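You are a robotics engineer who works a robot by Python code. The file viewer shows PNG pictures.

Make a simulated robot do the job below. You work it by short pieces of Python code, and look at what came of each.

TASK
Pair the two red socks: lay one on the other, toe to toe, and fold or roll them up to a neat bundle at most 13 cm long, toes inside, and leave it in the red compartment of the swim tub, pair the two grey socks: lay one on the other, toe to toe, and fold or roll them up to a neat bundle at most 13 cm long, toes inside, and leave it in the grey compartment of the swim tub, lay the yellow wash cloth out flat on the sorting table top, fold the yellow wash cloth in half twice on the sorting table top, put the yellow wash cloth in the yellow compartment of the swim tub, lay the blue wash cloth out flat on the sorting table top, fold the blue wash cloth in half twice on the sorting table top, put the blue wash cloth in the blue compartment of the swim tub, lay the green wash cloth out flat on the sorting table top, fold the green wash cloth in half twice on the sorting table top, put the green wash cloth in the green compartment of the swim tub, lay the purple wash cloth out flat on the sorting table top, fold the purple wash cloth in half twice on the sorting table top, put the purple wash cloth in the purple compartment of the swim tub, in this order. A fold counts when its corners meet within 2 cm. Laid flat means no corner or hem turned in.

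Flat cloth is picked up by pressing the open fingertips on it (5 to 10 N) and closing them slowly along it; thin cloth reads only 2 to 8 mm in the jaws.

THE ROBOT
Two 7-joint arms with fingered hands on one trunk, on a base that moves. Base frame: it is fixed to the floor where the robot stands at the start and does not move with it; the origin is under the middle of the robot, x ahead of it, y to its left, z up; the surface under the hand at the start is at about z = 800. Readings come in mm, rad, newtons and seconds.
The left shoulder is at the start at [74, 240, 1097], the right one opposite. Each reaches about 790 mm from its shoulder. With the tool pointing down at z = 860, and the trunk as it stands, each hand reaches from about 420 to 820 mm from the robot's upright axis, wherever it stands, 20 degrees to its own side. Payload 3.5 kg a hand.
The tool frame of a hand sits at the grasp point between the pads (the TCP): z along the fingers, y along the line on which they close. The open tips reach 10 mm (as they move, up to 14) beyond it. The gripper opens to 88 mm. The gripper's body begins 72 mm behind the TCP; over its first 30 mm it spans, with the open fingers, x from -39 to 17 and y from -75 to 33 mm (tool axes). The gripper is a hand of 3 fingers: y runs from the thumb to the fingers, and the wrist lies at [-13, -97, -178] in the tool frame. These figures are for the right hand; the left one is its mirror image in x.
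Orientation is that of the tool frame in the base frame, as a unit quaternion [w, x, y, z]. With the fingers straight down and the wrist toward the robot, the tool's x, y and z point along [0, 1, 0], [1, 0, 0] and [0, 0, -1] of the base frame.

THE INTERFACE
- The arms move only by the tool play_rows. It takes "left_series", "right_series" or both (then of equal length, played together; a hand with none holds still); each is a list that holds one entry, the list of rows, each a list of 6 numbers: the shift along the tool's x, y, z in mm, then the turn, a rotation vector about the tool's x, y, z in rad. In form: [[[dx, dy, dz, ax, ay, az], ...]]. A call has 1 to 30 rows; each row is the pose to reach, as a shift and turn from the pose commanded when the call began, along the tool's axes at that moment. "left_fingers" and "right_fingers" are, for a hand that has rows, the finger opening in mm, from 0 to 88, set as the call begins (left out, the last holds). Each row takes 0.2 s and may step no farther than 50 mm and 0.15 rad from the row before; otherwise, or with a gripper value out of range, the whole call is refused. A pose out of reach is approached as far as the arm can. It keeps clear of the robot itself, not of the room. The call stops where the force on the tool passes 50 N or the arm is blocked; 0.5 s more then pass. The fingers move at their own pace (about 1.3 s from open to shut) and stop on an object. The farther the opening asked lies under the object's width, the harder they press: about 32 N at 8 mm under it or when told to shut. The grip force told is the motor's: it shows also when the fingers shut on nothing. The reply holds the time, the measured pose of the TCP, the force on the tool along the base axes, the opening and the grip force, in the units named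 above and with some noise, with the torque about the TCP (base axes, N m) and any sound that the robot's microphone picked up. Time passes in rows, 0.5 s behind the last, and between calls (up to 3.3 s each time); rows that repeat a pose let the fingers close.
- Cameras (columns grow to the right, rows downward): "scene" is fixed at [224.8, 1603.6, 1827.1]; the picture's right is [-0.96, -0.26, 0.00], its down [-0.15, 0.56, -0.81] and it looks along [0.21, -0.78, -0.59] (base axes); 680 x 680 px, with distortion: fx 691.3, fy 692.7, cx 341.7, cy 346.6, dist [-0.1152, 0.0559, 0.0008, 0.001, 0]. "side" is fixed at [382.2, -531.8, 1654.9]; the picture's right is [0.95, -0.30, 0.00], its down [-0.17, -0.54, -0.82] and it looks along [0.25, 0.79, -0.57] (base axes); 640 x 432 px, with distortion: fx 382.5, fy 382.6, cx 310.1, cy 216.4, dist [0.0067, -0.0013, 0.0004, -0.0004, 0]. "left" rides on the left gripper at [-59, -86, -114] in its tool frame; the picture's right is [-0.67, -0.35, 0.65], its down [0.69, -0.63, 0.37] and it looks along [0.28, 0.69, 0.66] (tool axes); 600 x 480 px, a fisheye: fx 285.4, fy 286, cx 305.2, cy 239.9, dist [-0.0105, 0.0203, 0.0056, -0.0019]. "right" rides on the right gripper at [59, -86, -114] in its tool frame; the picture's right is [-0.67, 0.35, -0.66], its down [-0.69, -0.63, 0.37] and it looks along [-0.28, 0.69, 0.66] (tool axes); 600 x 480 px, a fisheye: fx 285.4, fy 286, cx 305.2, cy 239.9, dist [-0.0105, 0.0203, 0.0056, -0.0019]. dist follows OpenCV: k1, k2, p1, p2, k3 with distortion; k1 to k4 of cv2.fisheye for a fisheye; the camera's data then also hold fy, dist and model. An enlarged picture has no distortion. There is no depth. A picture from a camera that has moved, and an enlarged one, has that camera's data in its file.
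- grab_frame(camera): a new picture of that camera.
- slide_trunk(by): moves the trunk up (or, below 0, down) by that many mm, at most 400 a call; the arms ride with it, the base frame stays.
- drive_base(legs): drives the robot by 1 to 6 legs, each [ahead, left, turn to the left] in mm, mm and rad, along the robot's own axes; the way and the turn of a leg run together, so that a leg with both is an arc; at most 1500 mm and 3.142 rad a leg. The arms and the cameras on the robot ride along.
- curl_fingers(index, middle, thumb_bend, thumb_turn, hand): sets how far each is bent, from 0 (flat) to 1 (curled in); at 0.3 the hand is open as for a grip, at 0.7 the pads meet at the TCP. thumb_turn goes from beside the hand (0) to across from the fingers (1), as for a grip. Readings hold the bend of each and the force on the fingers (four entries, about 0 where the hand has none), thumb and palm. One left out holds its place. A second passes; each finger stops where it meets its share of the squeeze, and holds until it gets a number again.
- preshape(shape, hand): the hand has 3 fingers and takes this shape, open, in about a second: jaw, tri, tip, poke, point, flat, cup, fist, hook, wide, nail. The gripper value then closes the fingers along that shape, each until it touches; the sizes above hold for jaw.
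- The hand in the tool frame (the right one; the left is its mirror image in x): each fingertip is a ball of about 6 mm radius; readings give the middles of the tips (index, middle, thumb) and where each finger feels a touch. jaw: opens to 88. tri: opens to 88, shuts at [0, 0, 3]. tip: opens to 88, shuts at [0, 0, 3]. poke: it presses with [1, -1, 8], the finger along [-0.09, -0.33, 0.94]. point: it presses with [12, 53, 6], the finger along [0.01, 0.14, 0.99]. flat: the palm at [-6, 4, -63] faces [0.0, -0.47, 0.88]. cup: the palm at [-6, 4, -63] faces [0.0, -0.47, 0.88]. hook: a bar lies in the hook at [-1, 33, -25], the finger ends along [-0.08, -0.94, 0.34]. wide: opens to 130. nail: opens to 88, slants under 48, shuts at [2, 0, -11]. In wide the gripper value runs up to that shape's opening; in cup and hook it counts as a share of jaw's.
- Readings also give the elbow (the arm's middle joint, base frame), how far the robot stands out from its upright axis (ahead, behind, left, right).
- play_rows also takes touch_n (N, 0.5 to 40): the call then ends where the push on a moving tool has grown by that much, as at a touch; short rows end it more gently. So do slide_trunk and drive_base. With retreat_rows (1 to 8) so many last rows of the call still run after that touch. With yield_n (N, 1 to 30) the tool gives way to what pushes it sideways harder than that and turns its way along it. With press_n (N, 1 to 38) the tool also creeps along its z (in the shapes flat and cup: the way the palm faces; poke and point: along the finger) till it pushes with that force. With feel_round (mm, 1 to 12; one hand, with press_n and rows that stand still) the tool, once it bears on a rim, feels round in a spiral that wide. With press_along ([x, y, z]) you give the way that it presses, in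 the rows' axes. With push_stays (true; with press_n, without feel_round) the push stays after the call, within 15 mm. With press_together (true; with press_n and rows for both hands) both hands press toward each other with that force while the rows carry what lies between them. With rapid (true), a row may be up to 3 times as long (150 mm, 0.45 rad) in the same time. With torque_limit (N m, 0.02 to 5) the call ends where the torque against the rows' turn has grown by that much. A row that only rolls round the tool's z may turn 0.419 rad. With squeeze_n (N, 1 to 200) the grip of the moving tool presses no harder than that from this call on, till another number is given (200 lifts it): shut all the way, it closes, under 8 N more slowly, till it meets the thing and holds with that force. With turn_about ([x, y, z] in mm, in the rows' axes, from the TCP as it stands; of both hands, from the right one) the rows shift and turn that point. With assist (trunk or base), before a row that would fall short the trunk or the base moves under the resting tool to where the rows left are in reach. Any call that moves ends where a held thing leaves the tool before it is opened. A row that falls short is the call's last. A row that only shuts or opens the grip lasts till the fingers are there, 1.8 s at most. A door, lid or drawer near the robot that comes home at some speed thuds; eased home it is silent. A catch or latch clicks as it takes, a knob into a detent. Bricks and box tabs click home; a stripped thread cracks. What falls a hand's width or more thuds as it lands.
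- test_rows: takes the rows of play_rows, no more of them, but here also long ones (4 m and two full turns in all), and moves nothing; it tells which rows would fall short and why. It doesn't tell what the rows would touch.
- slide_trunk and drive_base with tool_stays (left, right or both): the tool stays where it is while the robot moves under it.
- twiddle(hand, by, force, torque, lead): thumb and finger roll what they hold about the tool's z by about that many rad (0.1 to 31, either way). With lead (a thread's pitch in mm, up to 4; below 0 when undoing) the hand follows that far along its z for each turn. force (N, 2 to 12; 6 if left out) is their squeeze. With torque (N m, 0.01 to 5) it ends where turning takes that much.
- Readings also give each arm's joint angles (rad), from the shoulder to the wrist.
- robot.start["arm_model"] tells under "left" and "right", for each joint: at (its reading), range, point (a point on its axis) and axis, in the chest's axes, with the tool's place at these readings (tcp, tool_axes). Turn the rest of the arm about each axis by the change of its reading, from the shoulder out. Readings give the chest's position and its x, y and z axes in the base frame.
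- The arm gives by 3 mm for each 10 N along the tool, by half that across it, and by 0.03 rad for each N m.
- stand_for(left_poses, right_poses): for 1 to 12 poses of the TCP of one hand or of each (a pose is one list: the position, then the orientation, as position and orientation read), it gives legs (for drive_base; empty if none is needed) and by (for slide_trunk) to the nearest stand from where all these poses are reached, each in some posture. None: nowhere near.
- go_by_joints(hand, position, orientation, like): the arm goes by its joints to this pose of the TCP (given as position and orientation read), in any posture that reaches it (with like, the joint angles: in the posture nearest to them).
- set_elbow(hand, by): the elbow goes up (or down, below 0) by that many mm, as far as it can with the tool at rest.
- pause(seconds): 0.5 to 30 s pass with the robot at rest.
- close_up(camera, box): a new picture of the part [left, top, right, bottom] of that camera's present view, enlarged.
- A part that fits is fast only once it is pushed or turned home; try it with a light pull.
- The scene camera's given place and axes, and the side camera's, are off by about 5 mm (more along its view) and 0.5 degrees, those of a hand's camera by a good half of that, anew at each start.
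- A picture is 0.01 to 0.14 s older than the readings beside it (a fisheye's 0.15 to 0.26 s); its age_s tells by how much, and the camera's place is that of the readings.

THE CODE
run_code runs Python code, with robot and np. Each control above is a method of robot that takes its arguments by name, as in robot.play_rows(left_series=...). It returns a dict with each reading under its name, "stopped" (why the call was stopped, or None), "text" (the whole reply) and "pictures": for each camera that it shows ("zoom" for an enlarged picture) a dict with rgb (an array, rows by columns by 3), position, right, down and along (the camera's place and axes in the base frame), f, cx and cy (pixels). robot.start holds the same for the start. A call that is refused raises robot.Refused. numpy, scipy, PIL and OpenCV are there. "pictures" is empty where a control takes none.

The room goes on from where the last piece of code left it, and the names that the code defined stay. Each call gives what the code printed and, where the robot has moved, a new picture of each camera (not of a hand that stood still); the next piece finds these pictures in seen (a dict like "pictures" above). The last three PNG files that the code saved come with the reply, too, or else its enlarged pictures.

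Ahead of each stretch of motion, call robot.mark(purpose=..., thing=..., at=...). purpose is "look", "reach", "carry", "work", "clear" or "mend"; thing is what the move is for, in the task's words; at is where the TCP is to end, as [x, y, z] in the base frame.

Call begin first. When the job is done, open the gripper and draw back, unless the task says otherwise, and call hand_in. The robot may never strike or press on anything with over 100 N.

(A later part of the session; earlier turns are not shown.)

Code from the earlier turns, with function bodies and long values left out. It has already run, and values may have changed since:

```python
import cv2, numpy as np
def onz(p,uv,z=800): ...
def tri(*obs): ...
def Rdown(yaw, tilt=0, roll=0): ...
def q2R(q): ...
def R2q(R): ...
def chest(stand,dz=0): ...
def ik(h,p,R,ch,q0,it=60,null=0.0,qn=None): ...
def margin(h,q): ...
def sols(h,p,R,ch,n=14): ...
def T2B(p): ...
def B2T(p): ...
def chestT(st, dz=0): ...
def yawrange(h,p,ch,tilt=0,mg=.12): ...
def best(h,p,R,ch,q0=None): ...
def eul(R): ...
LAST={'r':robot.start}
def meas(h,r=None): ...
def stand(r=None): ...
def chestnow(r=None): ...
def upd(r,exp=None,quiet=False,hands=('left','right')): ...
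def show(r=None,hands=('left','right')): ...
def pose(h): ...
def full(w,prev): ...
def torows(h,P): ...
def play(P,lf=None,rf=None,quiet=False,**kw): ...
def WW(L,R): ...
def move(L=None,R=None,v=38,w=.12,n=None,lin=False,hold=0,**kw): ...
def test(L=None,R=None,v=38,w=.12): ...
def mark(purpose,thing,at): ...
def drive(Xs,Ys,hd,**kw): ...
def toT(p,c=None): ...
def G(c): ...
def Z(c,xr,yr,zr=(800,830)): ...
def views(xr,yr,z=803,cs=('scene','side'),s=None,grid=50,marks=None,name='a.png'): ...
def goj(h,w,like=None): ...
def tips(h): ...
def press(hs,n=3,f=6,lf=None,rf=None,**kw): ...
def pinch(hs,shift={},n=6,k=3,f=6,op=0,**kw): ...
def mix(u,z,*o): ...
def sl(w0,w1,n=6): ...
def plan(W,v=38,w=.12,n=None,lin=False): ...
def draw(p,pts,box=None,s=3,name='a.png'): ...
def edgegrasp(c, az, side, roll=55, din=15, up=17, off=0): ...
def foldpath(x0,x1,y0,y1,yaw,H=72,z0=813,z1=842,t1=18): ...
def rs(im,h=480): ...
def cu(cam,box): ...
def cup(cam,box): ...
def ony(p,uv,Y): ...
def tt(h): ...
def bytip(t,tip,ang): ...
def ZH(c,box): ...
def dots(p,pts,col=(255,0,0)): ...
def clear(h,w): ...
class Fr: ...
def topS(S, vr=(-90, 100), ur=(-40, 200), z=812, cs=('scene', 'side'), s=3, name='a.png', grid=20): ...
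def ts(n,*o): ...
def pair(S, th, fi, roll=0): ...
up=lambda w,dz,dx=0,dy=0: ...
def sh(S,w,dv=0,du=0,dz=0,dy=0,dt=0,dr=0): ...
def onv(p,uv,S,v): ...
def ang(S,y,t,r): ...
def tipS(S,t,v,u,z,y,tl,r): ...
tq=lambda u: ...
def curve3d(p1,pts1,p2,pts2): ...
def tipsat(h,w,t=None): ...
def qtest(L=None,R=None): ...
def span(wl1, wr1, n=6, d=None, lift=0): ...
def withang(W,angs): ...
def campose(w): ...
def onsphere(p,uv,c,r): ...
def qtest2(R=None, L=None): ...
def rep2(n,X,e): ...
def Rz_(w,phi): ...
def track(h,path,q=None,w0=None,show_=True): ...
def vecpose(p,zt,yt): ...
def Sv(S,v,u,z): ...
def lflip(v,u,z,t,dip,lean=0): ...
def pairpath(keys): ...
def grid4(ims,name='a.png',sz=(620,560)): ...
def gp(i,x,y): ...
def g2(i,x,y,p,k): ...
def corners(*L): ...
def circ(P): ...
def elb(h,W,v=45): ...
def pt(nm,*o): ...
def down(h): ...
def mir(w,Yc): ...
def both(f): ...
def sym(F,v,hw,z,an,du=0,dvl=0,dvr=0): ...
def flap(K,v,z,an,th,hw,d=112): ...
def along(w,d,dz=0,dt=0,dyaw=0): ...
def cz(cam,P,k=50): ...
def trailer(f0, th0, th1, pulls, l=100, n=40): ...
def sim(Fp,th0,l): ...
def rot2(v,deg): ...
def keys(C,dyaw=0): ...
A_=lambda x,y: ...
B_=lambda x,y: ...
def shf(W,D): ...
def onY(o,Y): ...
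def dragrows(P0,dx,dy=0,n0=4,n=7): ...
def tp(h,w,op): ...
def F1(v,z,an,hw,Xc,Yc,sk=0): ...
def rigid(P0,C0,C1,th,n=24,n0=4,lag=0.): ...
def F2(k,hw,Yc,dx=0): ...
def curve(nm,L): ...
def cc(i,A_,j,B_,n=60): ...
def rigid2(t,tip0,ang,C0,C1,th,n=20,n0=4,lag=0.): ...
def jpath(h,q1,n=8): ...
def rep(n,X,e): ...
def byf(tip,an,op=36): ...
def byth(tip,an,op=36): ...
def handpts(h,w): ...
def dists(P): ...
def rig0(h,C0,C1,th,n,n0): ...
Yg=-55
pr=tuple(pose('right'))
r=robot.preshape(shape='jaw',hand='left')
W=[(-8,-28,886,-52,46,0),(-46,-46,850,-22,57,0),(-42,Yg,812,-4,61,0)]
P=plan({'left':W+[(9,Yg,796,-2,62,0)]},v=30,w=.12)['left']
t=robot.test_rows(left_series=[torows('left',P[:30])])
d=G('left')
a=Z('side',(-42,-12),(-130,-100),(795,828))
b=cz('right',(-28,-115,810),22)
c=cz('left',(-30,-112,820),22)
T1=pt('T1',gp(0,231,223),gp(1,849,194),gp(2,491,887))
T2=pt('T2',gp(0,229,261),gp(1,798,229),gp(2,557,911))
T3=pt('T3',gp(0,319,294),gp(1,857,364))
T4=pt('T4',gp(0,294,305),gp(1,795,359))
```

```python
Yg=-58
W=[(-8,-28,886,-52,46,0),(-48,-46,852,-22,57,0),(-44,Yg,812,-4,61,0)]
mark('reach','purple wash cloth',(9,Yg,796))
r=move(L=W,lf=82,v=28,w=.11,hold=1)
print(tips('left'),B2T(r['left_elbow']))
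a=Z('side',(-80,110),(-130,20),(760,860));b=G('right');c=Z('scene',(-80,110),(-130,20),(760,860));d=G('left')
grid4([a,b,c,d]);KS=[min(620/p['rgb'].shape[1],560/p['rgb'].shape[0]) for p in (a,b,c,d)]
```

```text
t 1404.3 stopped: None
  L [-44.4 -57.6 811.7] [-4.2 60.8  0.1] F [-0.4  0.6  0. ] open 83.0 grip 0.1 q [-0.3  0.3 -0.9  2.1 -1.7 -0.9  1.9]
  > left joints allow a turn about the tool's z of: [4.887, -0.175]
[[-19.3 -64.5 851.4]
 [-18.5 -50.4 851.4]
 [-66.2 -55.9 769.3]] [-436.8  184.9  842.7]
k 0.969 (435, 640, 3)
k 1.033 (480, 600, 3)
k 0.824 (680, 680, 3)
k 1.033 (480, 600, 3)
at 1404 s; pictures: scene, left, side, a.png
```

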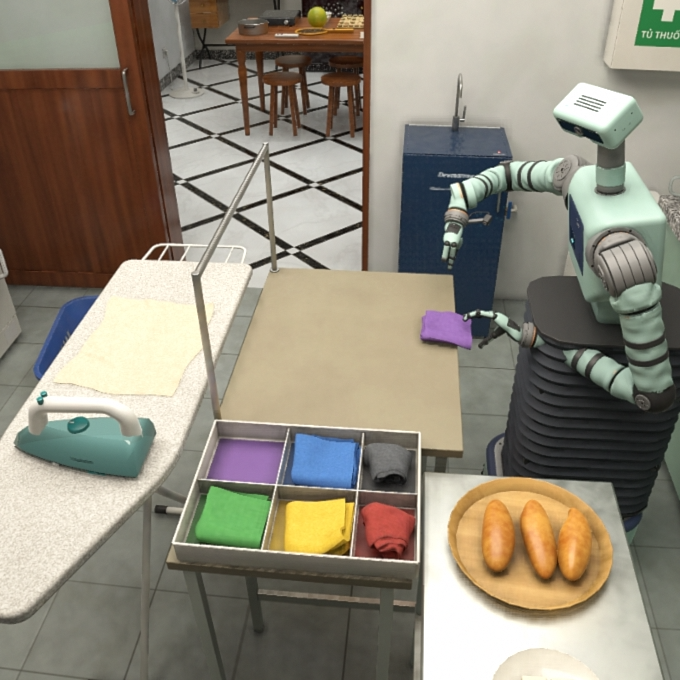

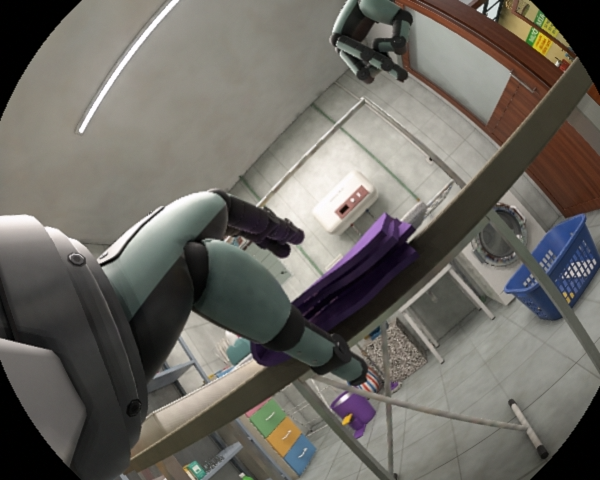

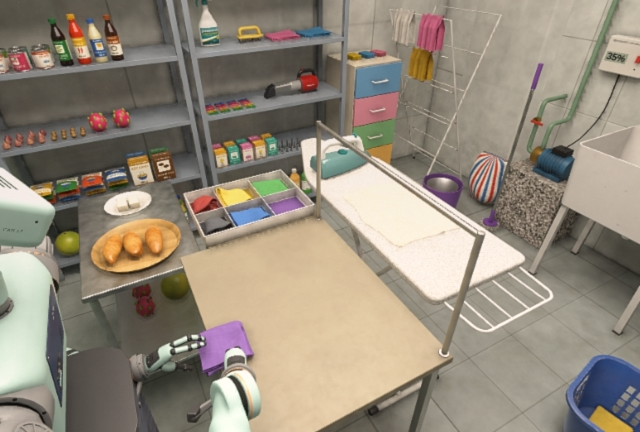

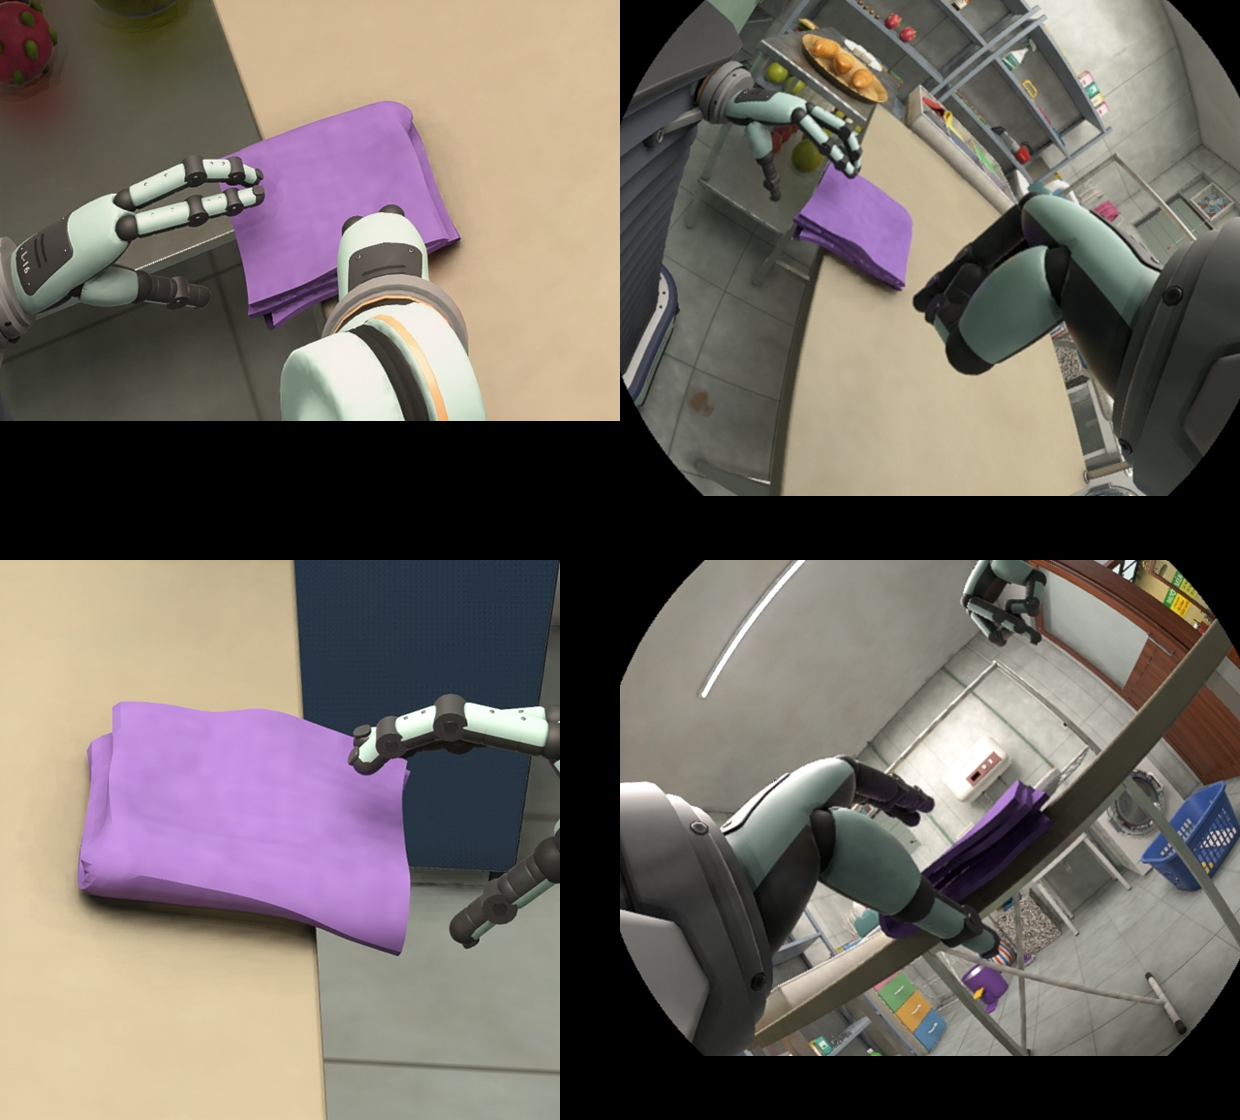

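```python
g0=(7,Yg,799,-2,62,0)
r=move(L=[(-18,Yg,803,-3,62,0),g0],v=14,hold=1)
print(tips('left'))
b=G('right');a=Z('side',(-80,110),(-130,20),(760,860));c=Z('scene',(-80,110),(-130,20),(760,860));d=G('left')
grid4([a,b,c,d]);KS=[min(620/p['rgb'].shape[1],560/p['rgb'].shape[0]) for p in (a,b,c,d)]
```

```text
t 1406.2 stopped: None
  L [  7.5 -59.1 798.7] [-1.9 62.1 -0.1] F [0.6 0.3 0.5] open 83.0 grip 0.1 q [-0.1  0.2 -0.8  1.9 -1.6 -0.9  2. ]
  > left joints allow a turn about the tool's z of: [4.887, -0.175]
[[ 32.  -64.9 838.9]
 [ 32.2 -50.8 838.9]
 [-13.4 -58.3 755.8]]
k 0.969 (435, 640, 3)
k 1.033 (480, 600, 3)
k 0.824 (680, 680, 3)
k 1.033 (480, 600, 3)
at 1406 s; pictures: scene, left, side, a.png
```

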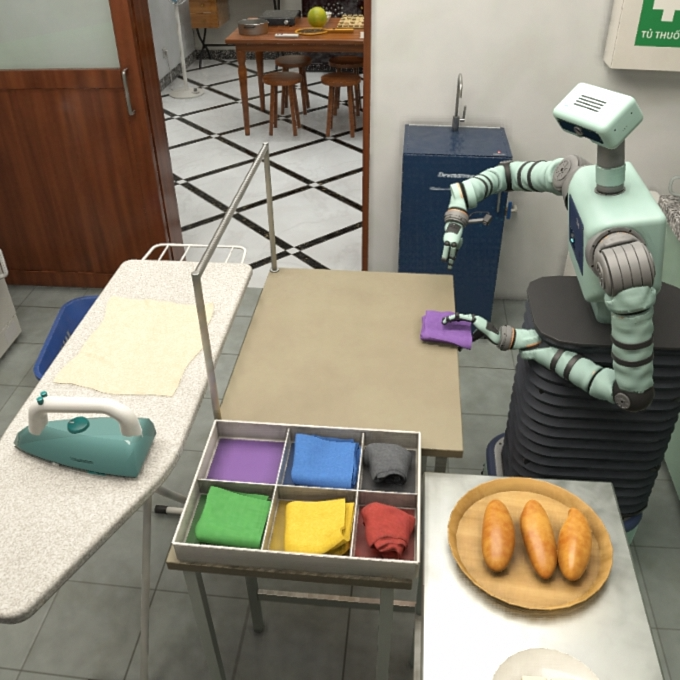

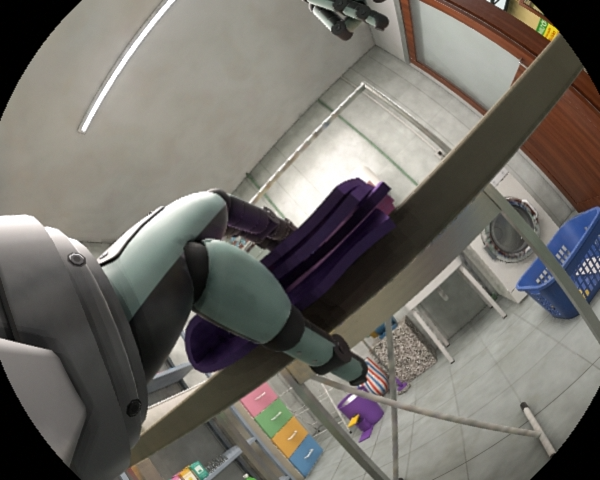

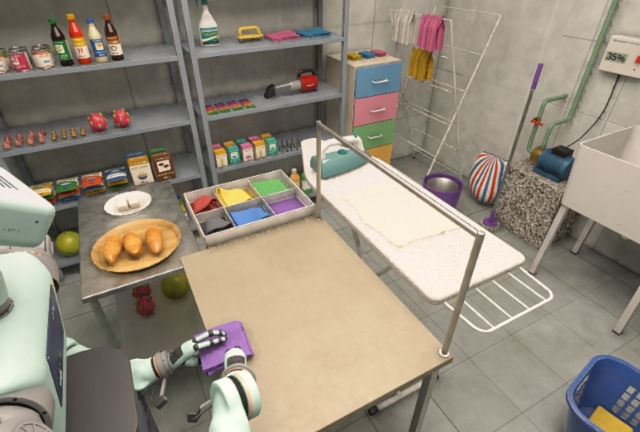

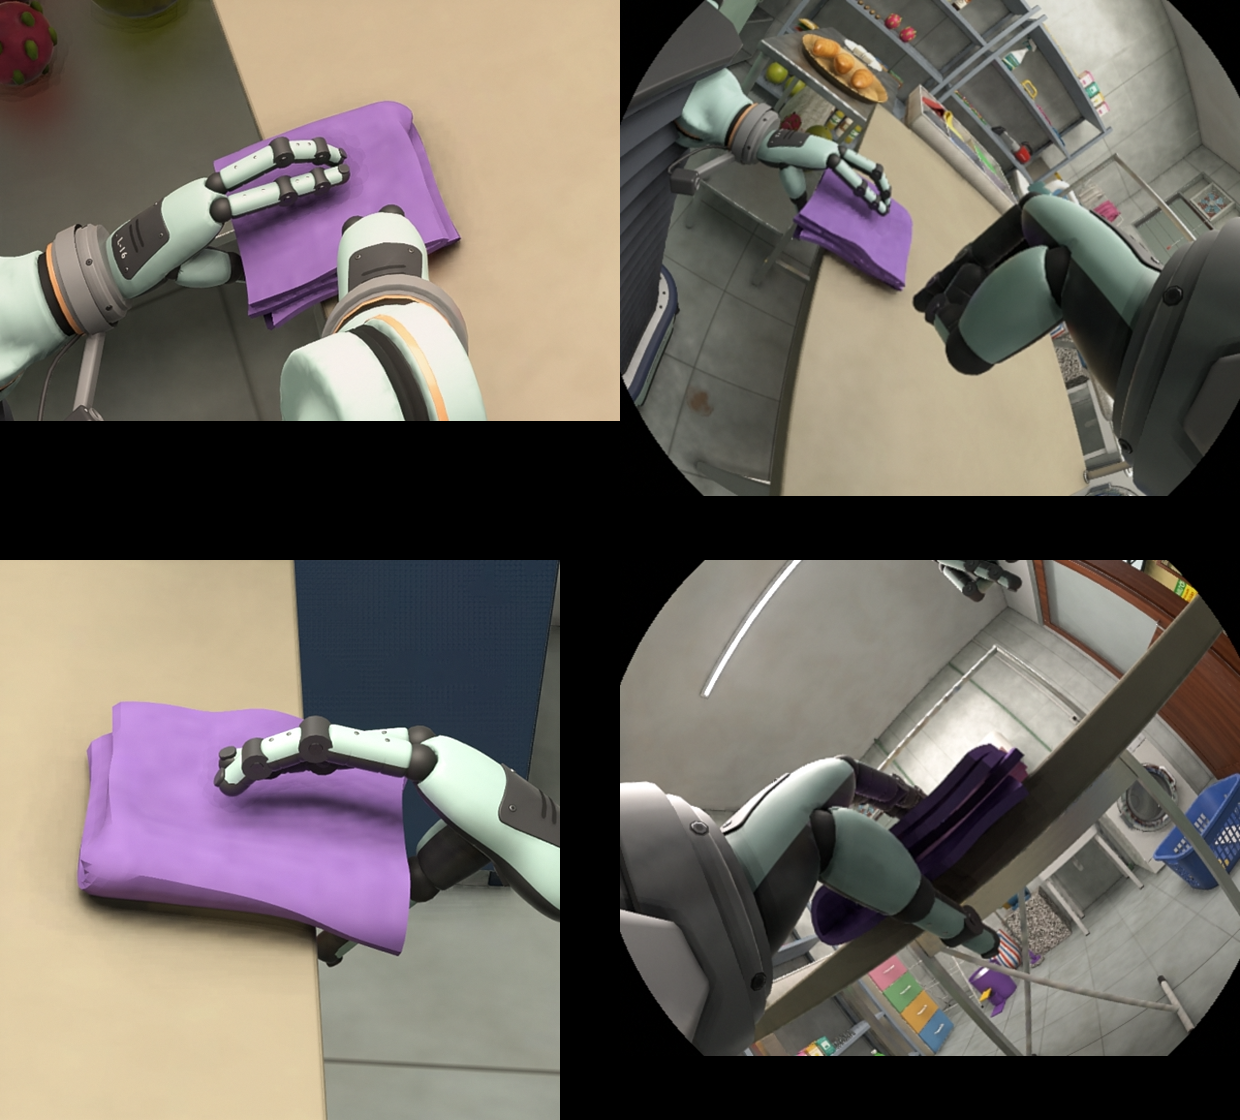

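```python
r=play({'left':np.array([(7,Yg,807,-2,62.5,0)],float)},quiet=True)
P=np.array([(x,Yg,z,-2,63,0) for x,z in [(3.5,813),(0.5,818),(-2.5,823),(-5,828),(-6,831),(-6,831),(-6,831),(-6,831)]],float)
r=play({'left':P},lf=0)
print(tips('left'))
b=G('right');a=Z('side',(-80,110),(-130,20),(760,860));c=Z('scene',(-80,110),(-130,20),(760,860));d=G('left')
grid4([a,b,c,d]);KS=[min(620/p['rgb'].shape[1],560/p['rgb'].shape[0]) for p in (a,b,c,d)]
```

```text
t 1408.9 stopped: None
  L [ -7.3 -58.7 830.1] [-2.7 62.8  0.6] F [-0.3  0.2 -0.1] open 33.3 grip 0.0 q [-0.2  0.2 -0.8  2.1 -1.6 -0.9  1.8]
  > left joints allow a turn about the tool's z of: [4.887, -0.175]
[[  3.7 -64.3 844.9]
 [  4.5 -50.6 846.5]
 [-17.3 -58.5 804.3]]
k 0.969 (435, 640, 3)
k 1.033 (480, 600, 3)
k 0.824 (680, 680, 3)
k 1.033 (480, 600, 3)
at 1411 s; pictures: scene, left, side, a.png
```

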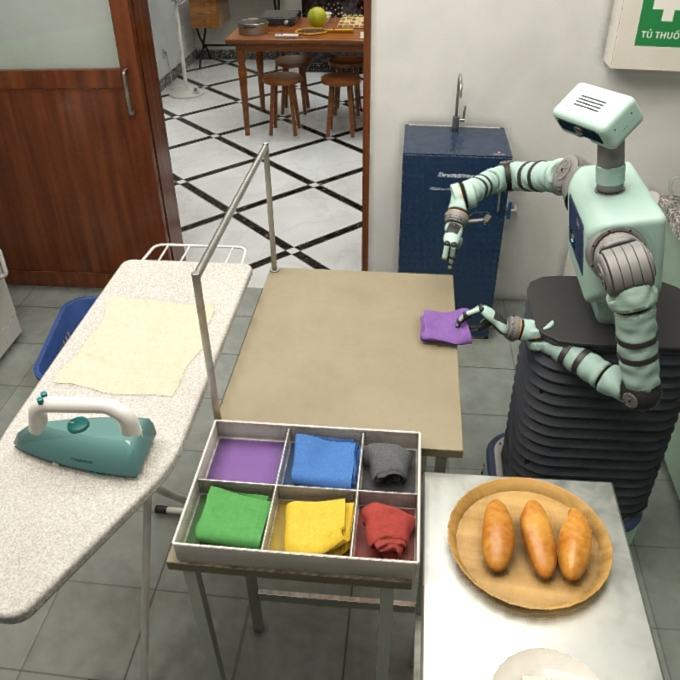

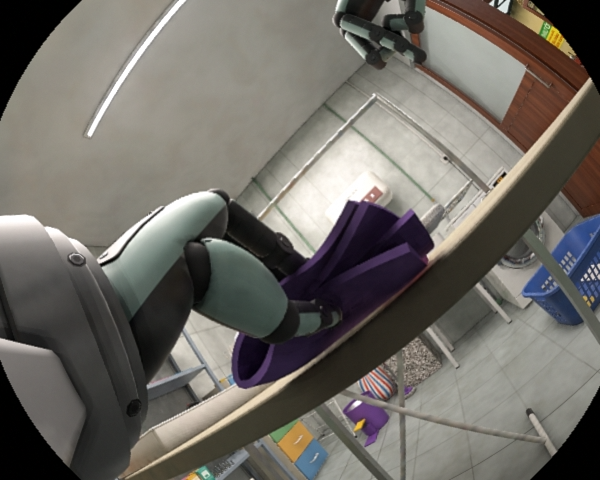

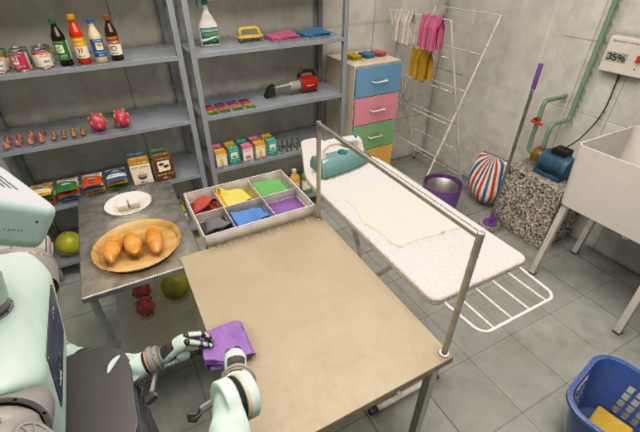

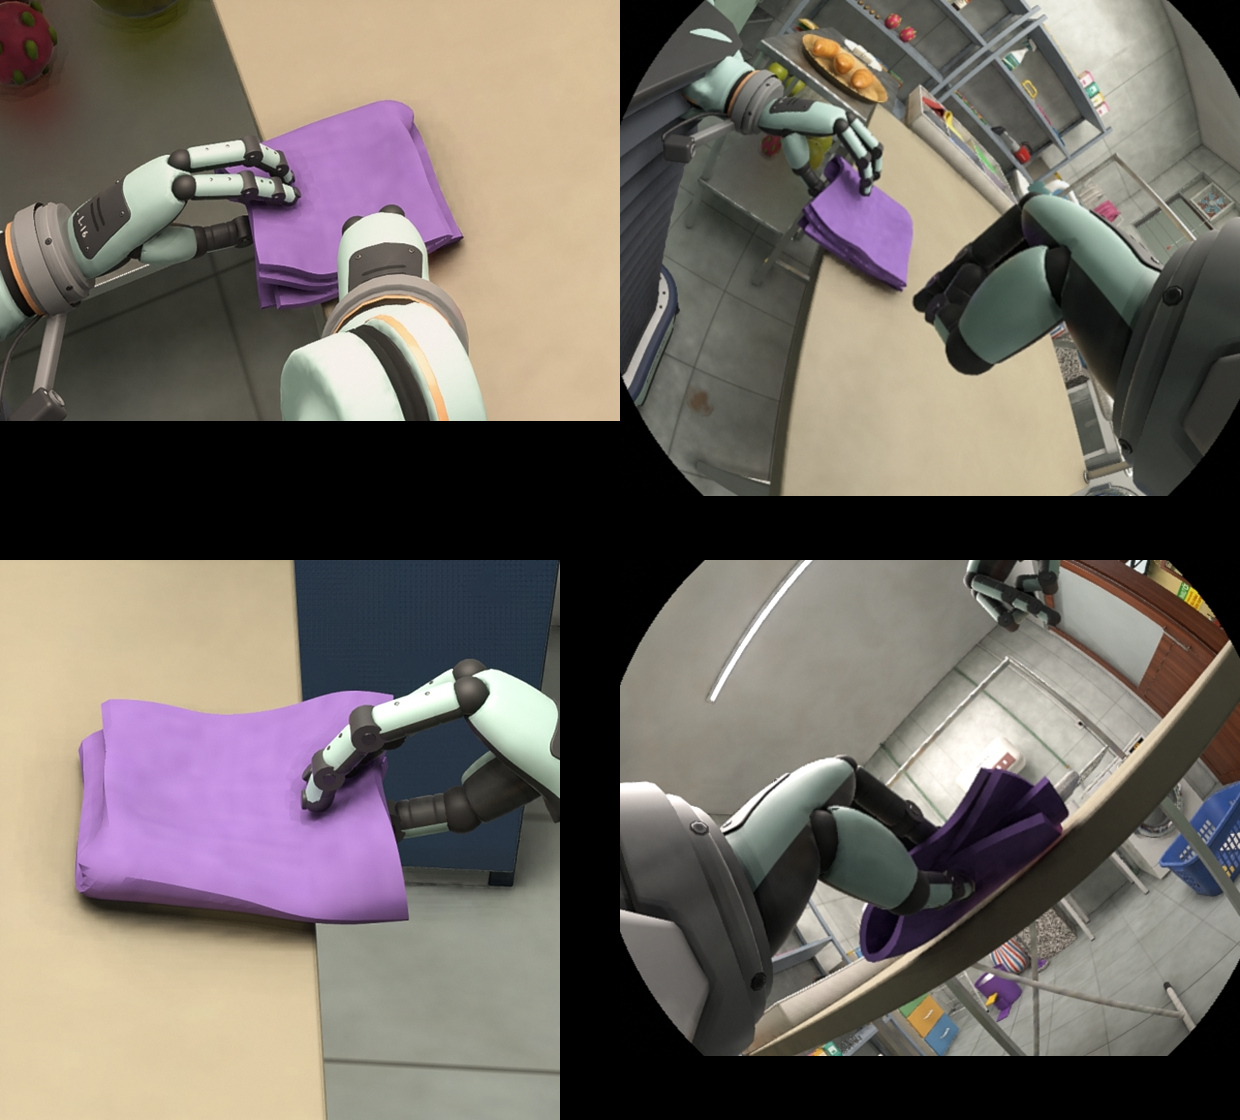

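```python
a=Z('scene',(355,530),(365,535),(800,846));b=Z('side',(355,530),(365,535),(800,846));c=cz('left',(-20,-100,830),70);d=cz('right',(-25,-115,825),35)
grid4([a,b,c,d]);KS=[min(620/p['rgb'].shape[1],560/p['rgb'].shape[0]) for p in (a,b,c,d)]
```

```text
k 0.824 (680, 680, 3)
k 0.969 (435, 640, 3)
k 0.933 (600, 600, 3)
k 0.933 (600, 600, 3)
at 1411 s; pictures: a.png
```

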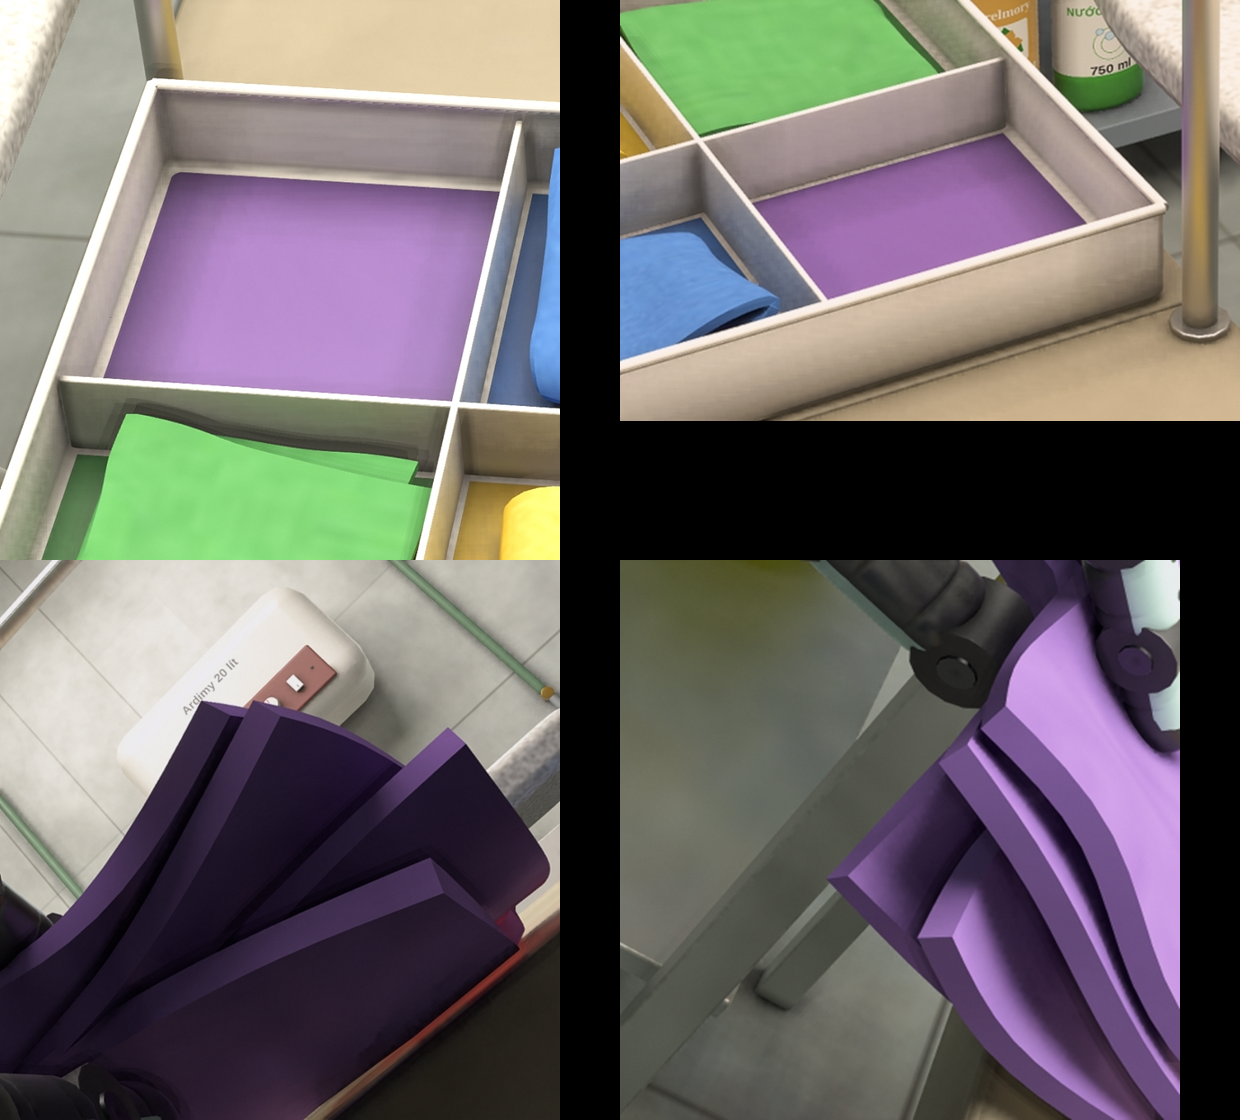

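```python
X0=pt('cross',gp(0,455,403),gp(1,696,140));X1=pt('far-left',gp(0,60,379),gp(1,1003,60));X2=pt('far-right rim',gp(0,154,84),gp(1,1162,207));X3=onz(*gp(0,519,123),839);print(X3.round())
CP=np.mean([X0,X1,X2,X3],0);print('centre',CP.round())
ST=np.array([-272,-20.]);Dv=ST-stand()[:2];print(Dv)
rdy=(CP[0]-30-Dv[0],CP[1]-Dv[1]-10,965,3,46,-8)
WL=[(0,Yg,862,-2,60,0),(45,-30,925,-1,54,-2),(170,120,962,1,49,-5),rdy];print(np.round(rdy))
P=plan({'left':WL},v=30,w=.1)['left'];print(len(P),robot.test_rows(left_series=[torows('left',P[:30])])['text'][:200]);elb('left',WL);
```

```text
cross [362. 528. 839.] [0.6, 0.6]
far-left [517. 529. 837.] [0.0, 0.0]
far-right rim [519. 370. 845.] [0.1, 0.1]
[364. 372. 839.]
centre [441. 449. 840.]
[112.5  95.9]
[298. 344. 965.   3.  46.  -8.]
21 every row is in reach
left fingertips at the last pose, as now bent (base frame): [[554.0, 576.0, 966.0], [555.0, 591.0, 965.0], [543.0, 577.0, 954.0]]
left elbow lowest [-317.  198.  820.    0.] end [-183.  382. 1021.    0.] maxerr 0.0 q [ 0.6  1.2 -0.4  1.4  0.8 -0.2  0.6]
at 1411 s; pictures: scene, side
```

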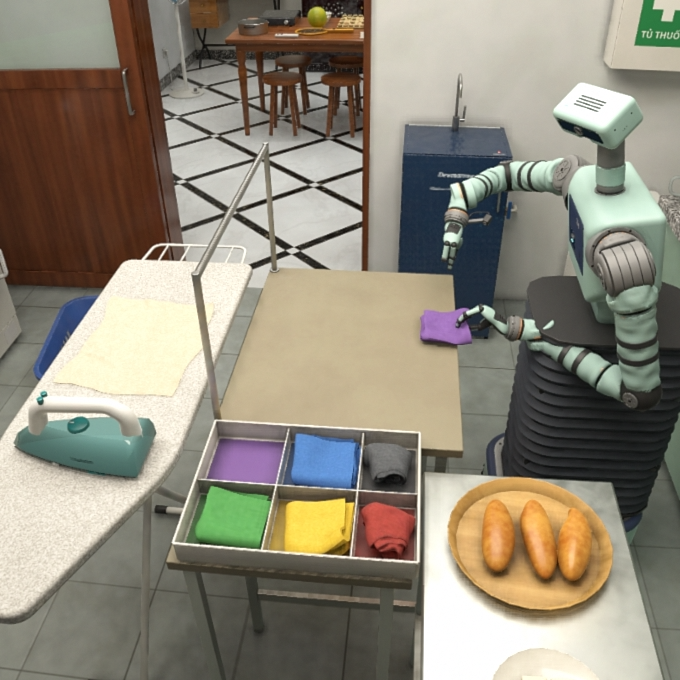

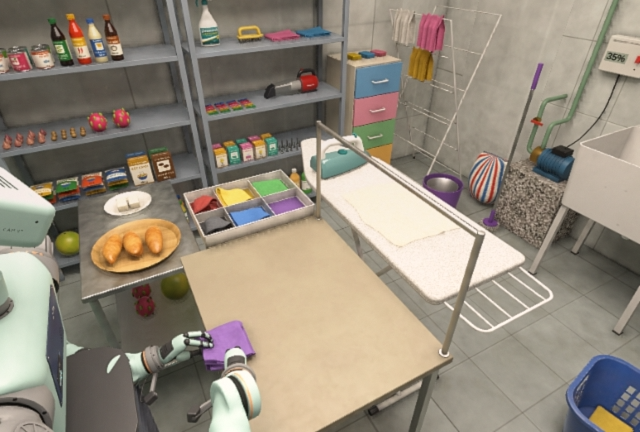

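```python
mark('carry','purple wash cloth',(CP[0],CP[1]-20,840))
r=move(L=WL[:3],v=24,w=.08)
print(B2T(r['left_elbow']))
a=G('left');b=G('right');c=Z('scene',(130,290),(40,200),(880,990));d=Z('side',(130,290),(40,200),(880,990))
grid4([a,b,c,d]);KS=[min(620/p['rgb'].shape[1],560/p['rgb'].shape[0]) for p in (a,b,c,d)]
```

```text
t 1414.6 stopped: None
  L [169.9 118.8 962.5] [ 0.8 49.1 -4.8] F [-0.1 -0.3  0.1] open 0.0 grip 31.8 q [ 0.3  0.5 -0.1  2.3  0.2 -1.   0.9]
  > left joints allow a turn about the tool's z of: [1.222, -0.873]
[-242.6  269.1  856. ]
k 1.033 (480, 600, 3)
k 1.033 (480, 600, 3)
k 0.824 (680, 680, 3)
k 0.969 (435, 640, 3)
at 1415 s; pictures: scene, left, side, a.png
```

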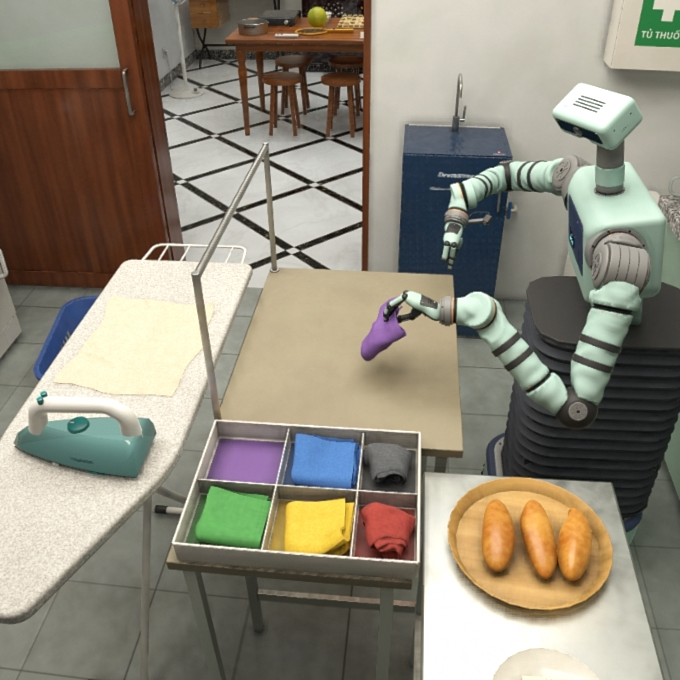

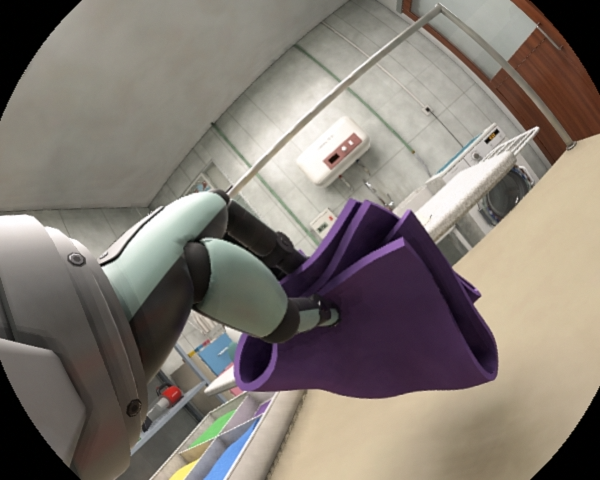

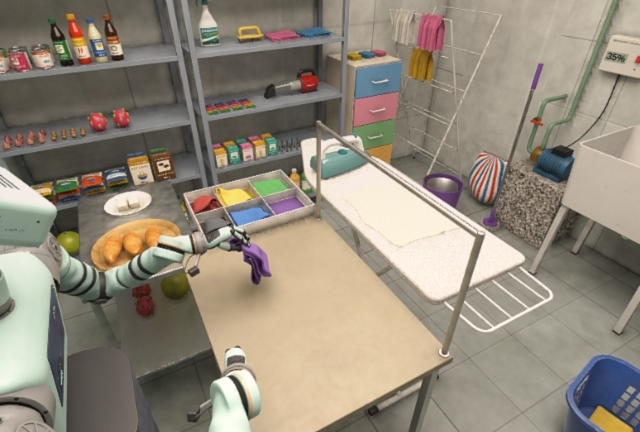

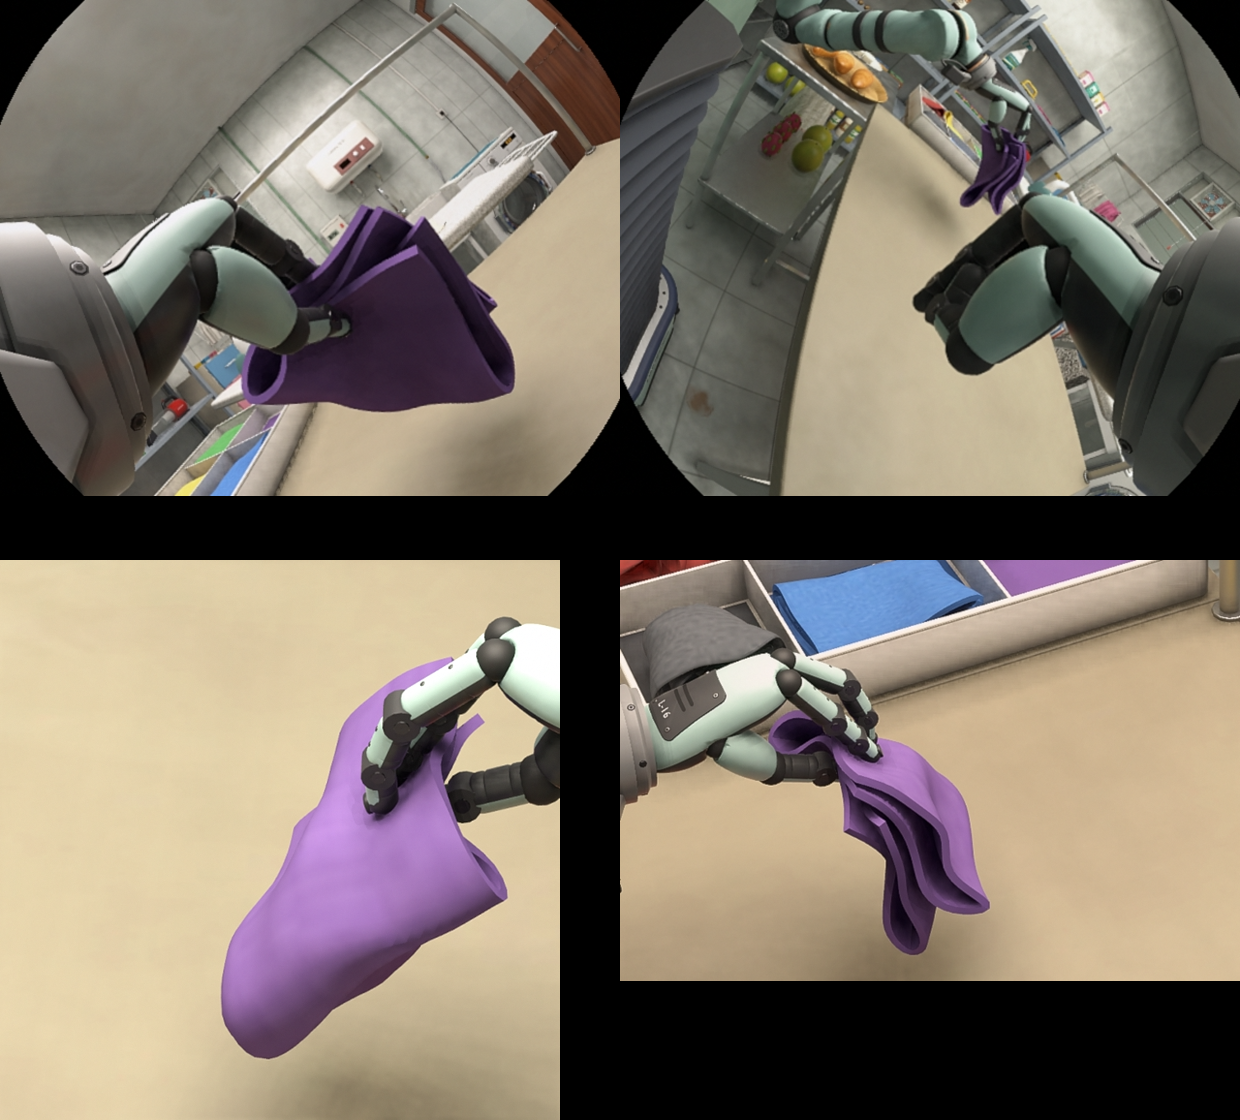

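```python
p=pose('left')
for nm,o in (('base far-right',(gp(3,910,950),gp(1,965,203),gp(0,510,390))),('flap far-right',(gp(3,988,905),gp(1,998,212),gp(0,497,305))),('near-left',(gp(2,505,897),gp(3,773,745),gp(0,245,395))),('T4',(gp(3,846,830),gp(0,416,247),gp(2,482,717)))):print(nm,(tri(*o)[0]-p[:3]).round(),tri(*o)[1])
print('far-left',(onY(gp(2,265,1056),p[1]+45)-p[:3]).round(),(onY(gp(2,265,1056),p[1]+55)-p[:3]).round())
r=move(L=[rdy],v=32,w=.08)
print(B2T(r['left_elbow']))
```

```text
base far-right [  -0.  -50. -111.] [1.7, 3.8, 2.9]
flap far-right [ 38. -73. -77.] [2.3, 3.3, 4.0]
near-left [-39.  47. -13.] [1.4, 3.9, 4.5]
T4 [-28. -55.  -5.] [1.1, 1.1, 0.3]
far-left [ 44.  45. -92.] [ 43.  55. -85.]
t 1418.0 stopped: None
  L [298.7 341.9 963.8] [ 3.  46.1 -7.8] F [-0.3  0.4  0.7] open 0.0 grip 32.0 q [ 0.6  1.2 -0.3  1.4  0.8 -0.2  0.6]
  > left joints allow a turn about the tool's z of: [0.175, -2.967]
[-184.6  382.9 1012.5]
at 1418 s; pictures: scene, left, side
```

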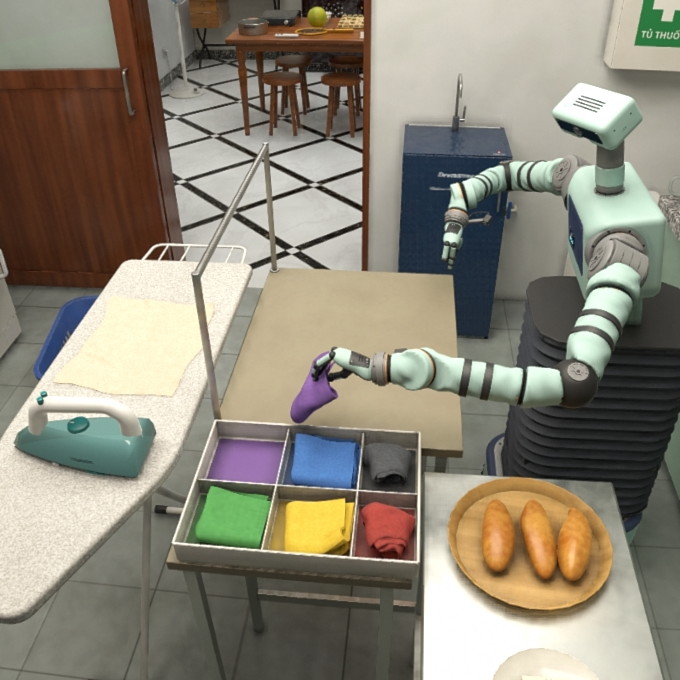

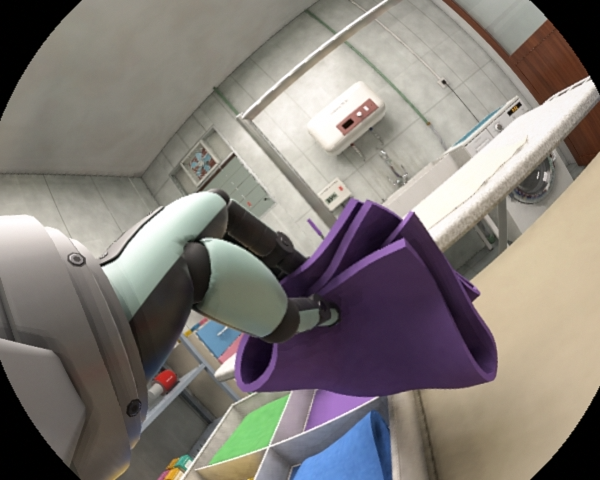

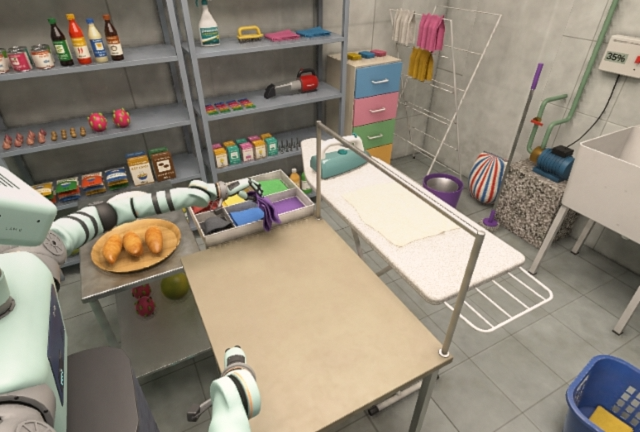

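```python
r=move(L=[(306,352,988,1,48,-8)],n=3,quiet=True)
r=drive(-272,-20,0)
print(B2T(r['left_elbow']))
p=pose('left')
a=G('left');c=Z('scene',(360,530),(370,530),(803,990));d=Z('side',(360,530),(370,530),(803,990));b=G('right')
grid4([a,b,c,d]);KS=[min(620/p_['rgb'].shape[1],560/p_['rgb'].shape[0]) for p_ in (a,b,c,d)]
```

```text
t 1421.4 stopped: None
  L [417.2 450.3 989. ] [ 1.4 47.9 -8. ] F [ 0.8  0.2 -0.1] open 0.0 grip 32.1 q [ 0.7  1.3 -0.5  1.4  0.9 -0.1  0.6]
  R [ 136.6 -120.   905.5] [72.2 15.9 -0. ] F [ 0.7 -0.4 -0.3] open 0.1 grip 0.0 q [ 0.7  1.1 -0.6  2.3  1.7 -0.9  0.1]
stand [-266.1  -15.1    0.1]
[ -67.1  487.8 1048.8]
k 1.033 (480, 600, 3)
k 1.033 (480, 600, 3)
k 0.824 (680, 680, 3)
k 0.969 (435, 640, 3)
at 1422 s; pictures: scene, right, left, side, a.png
```

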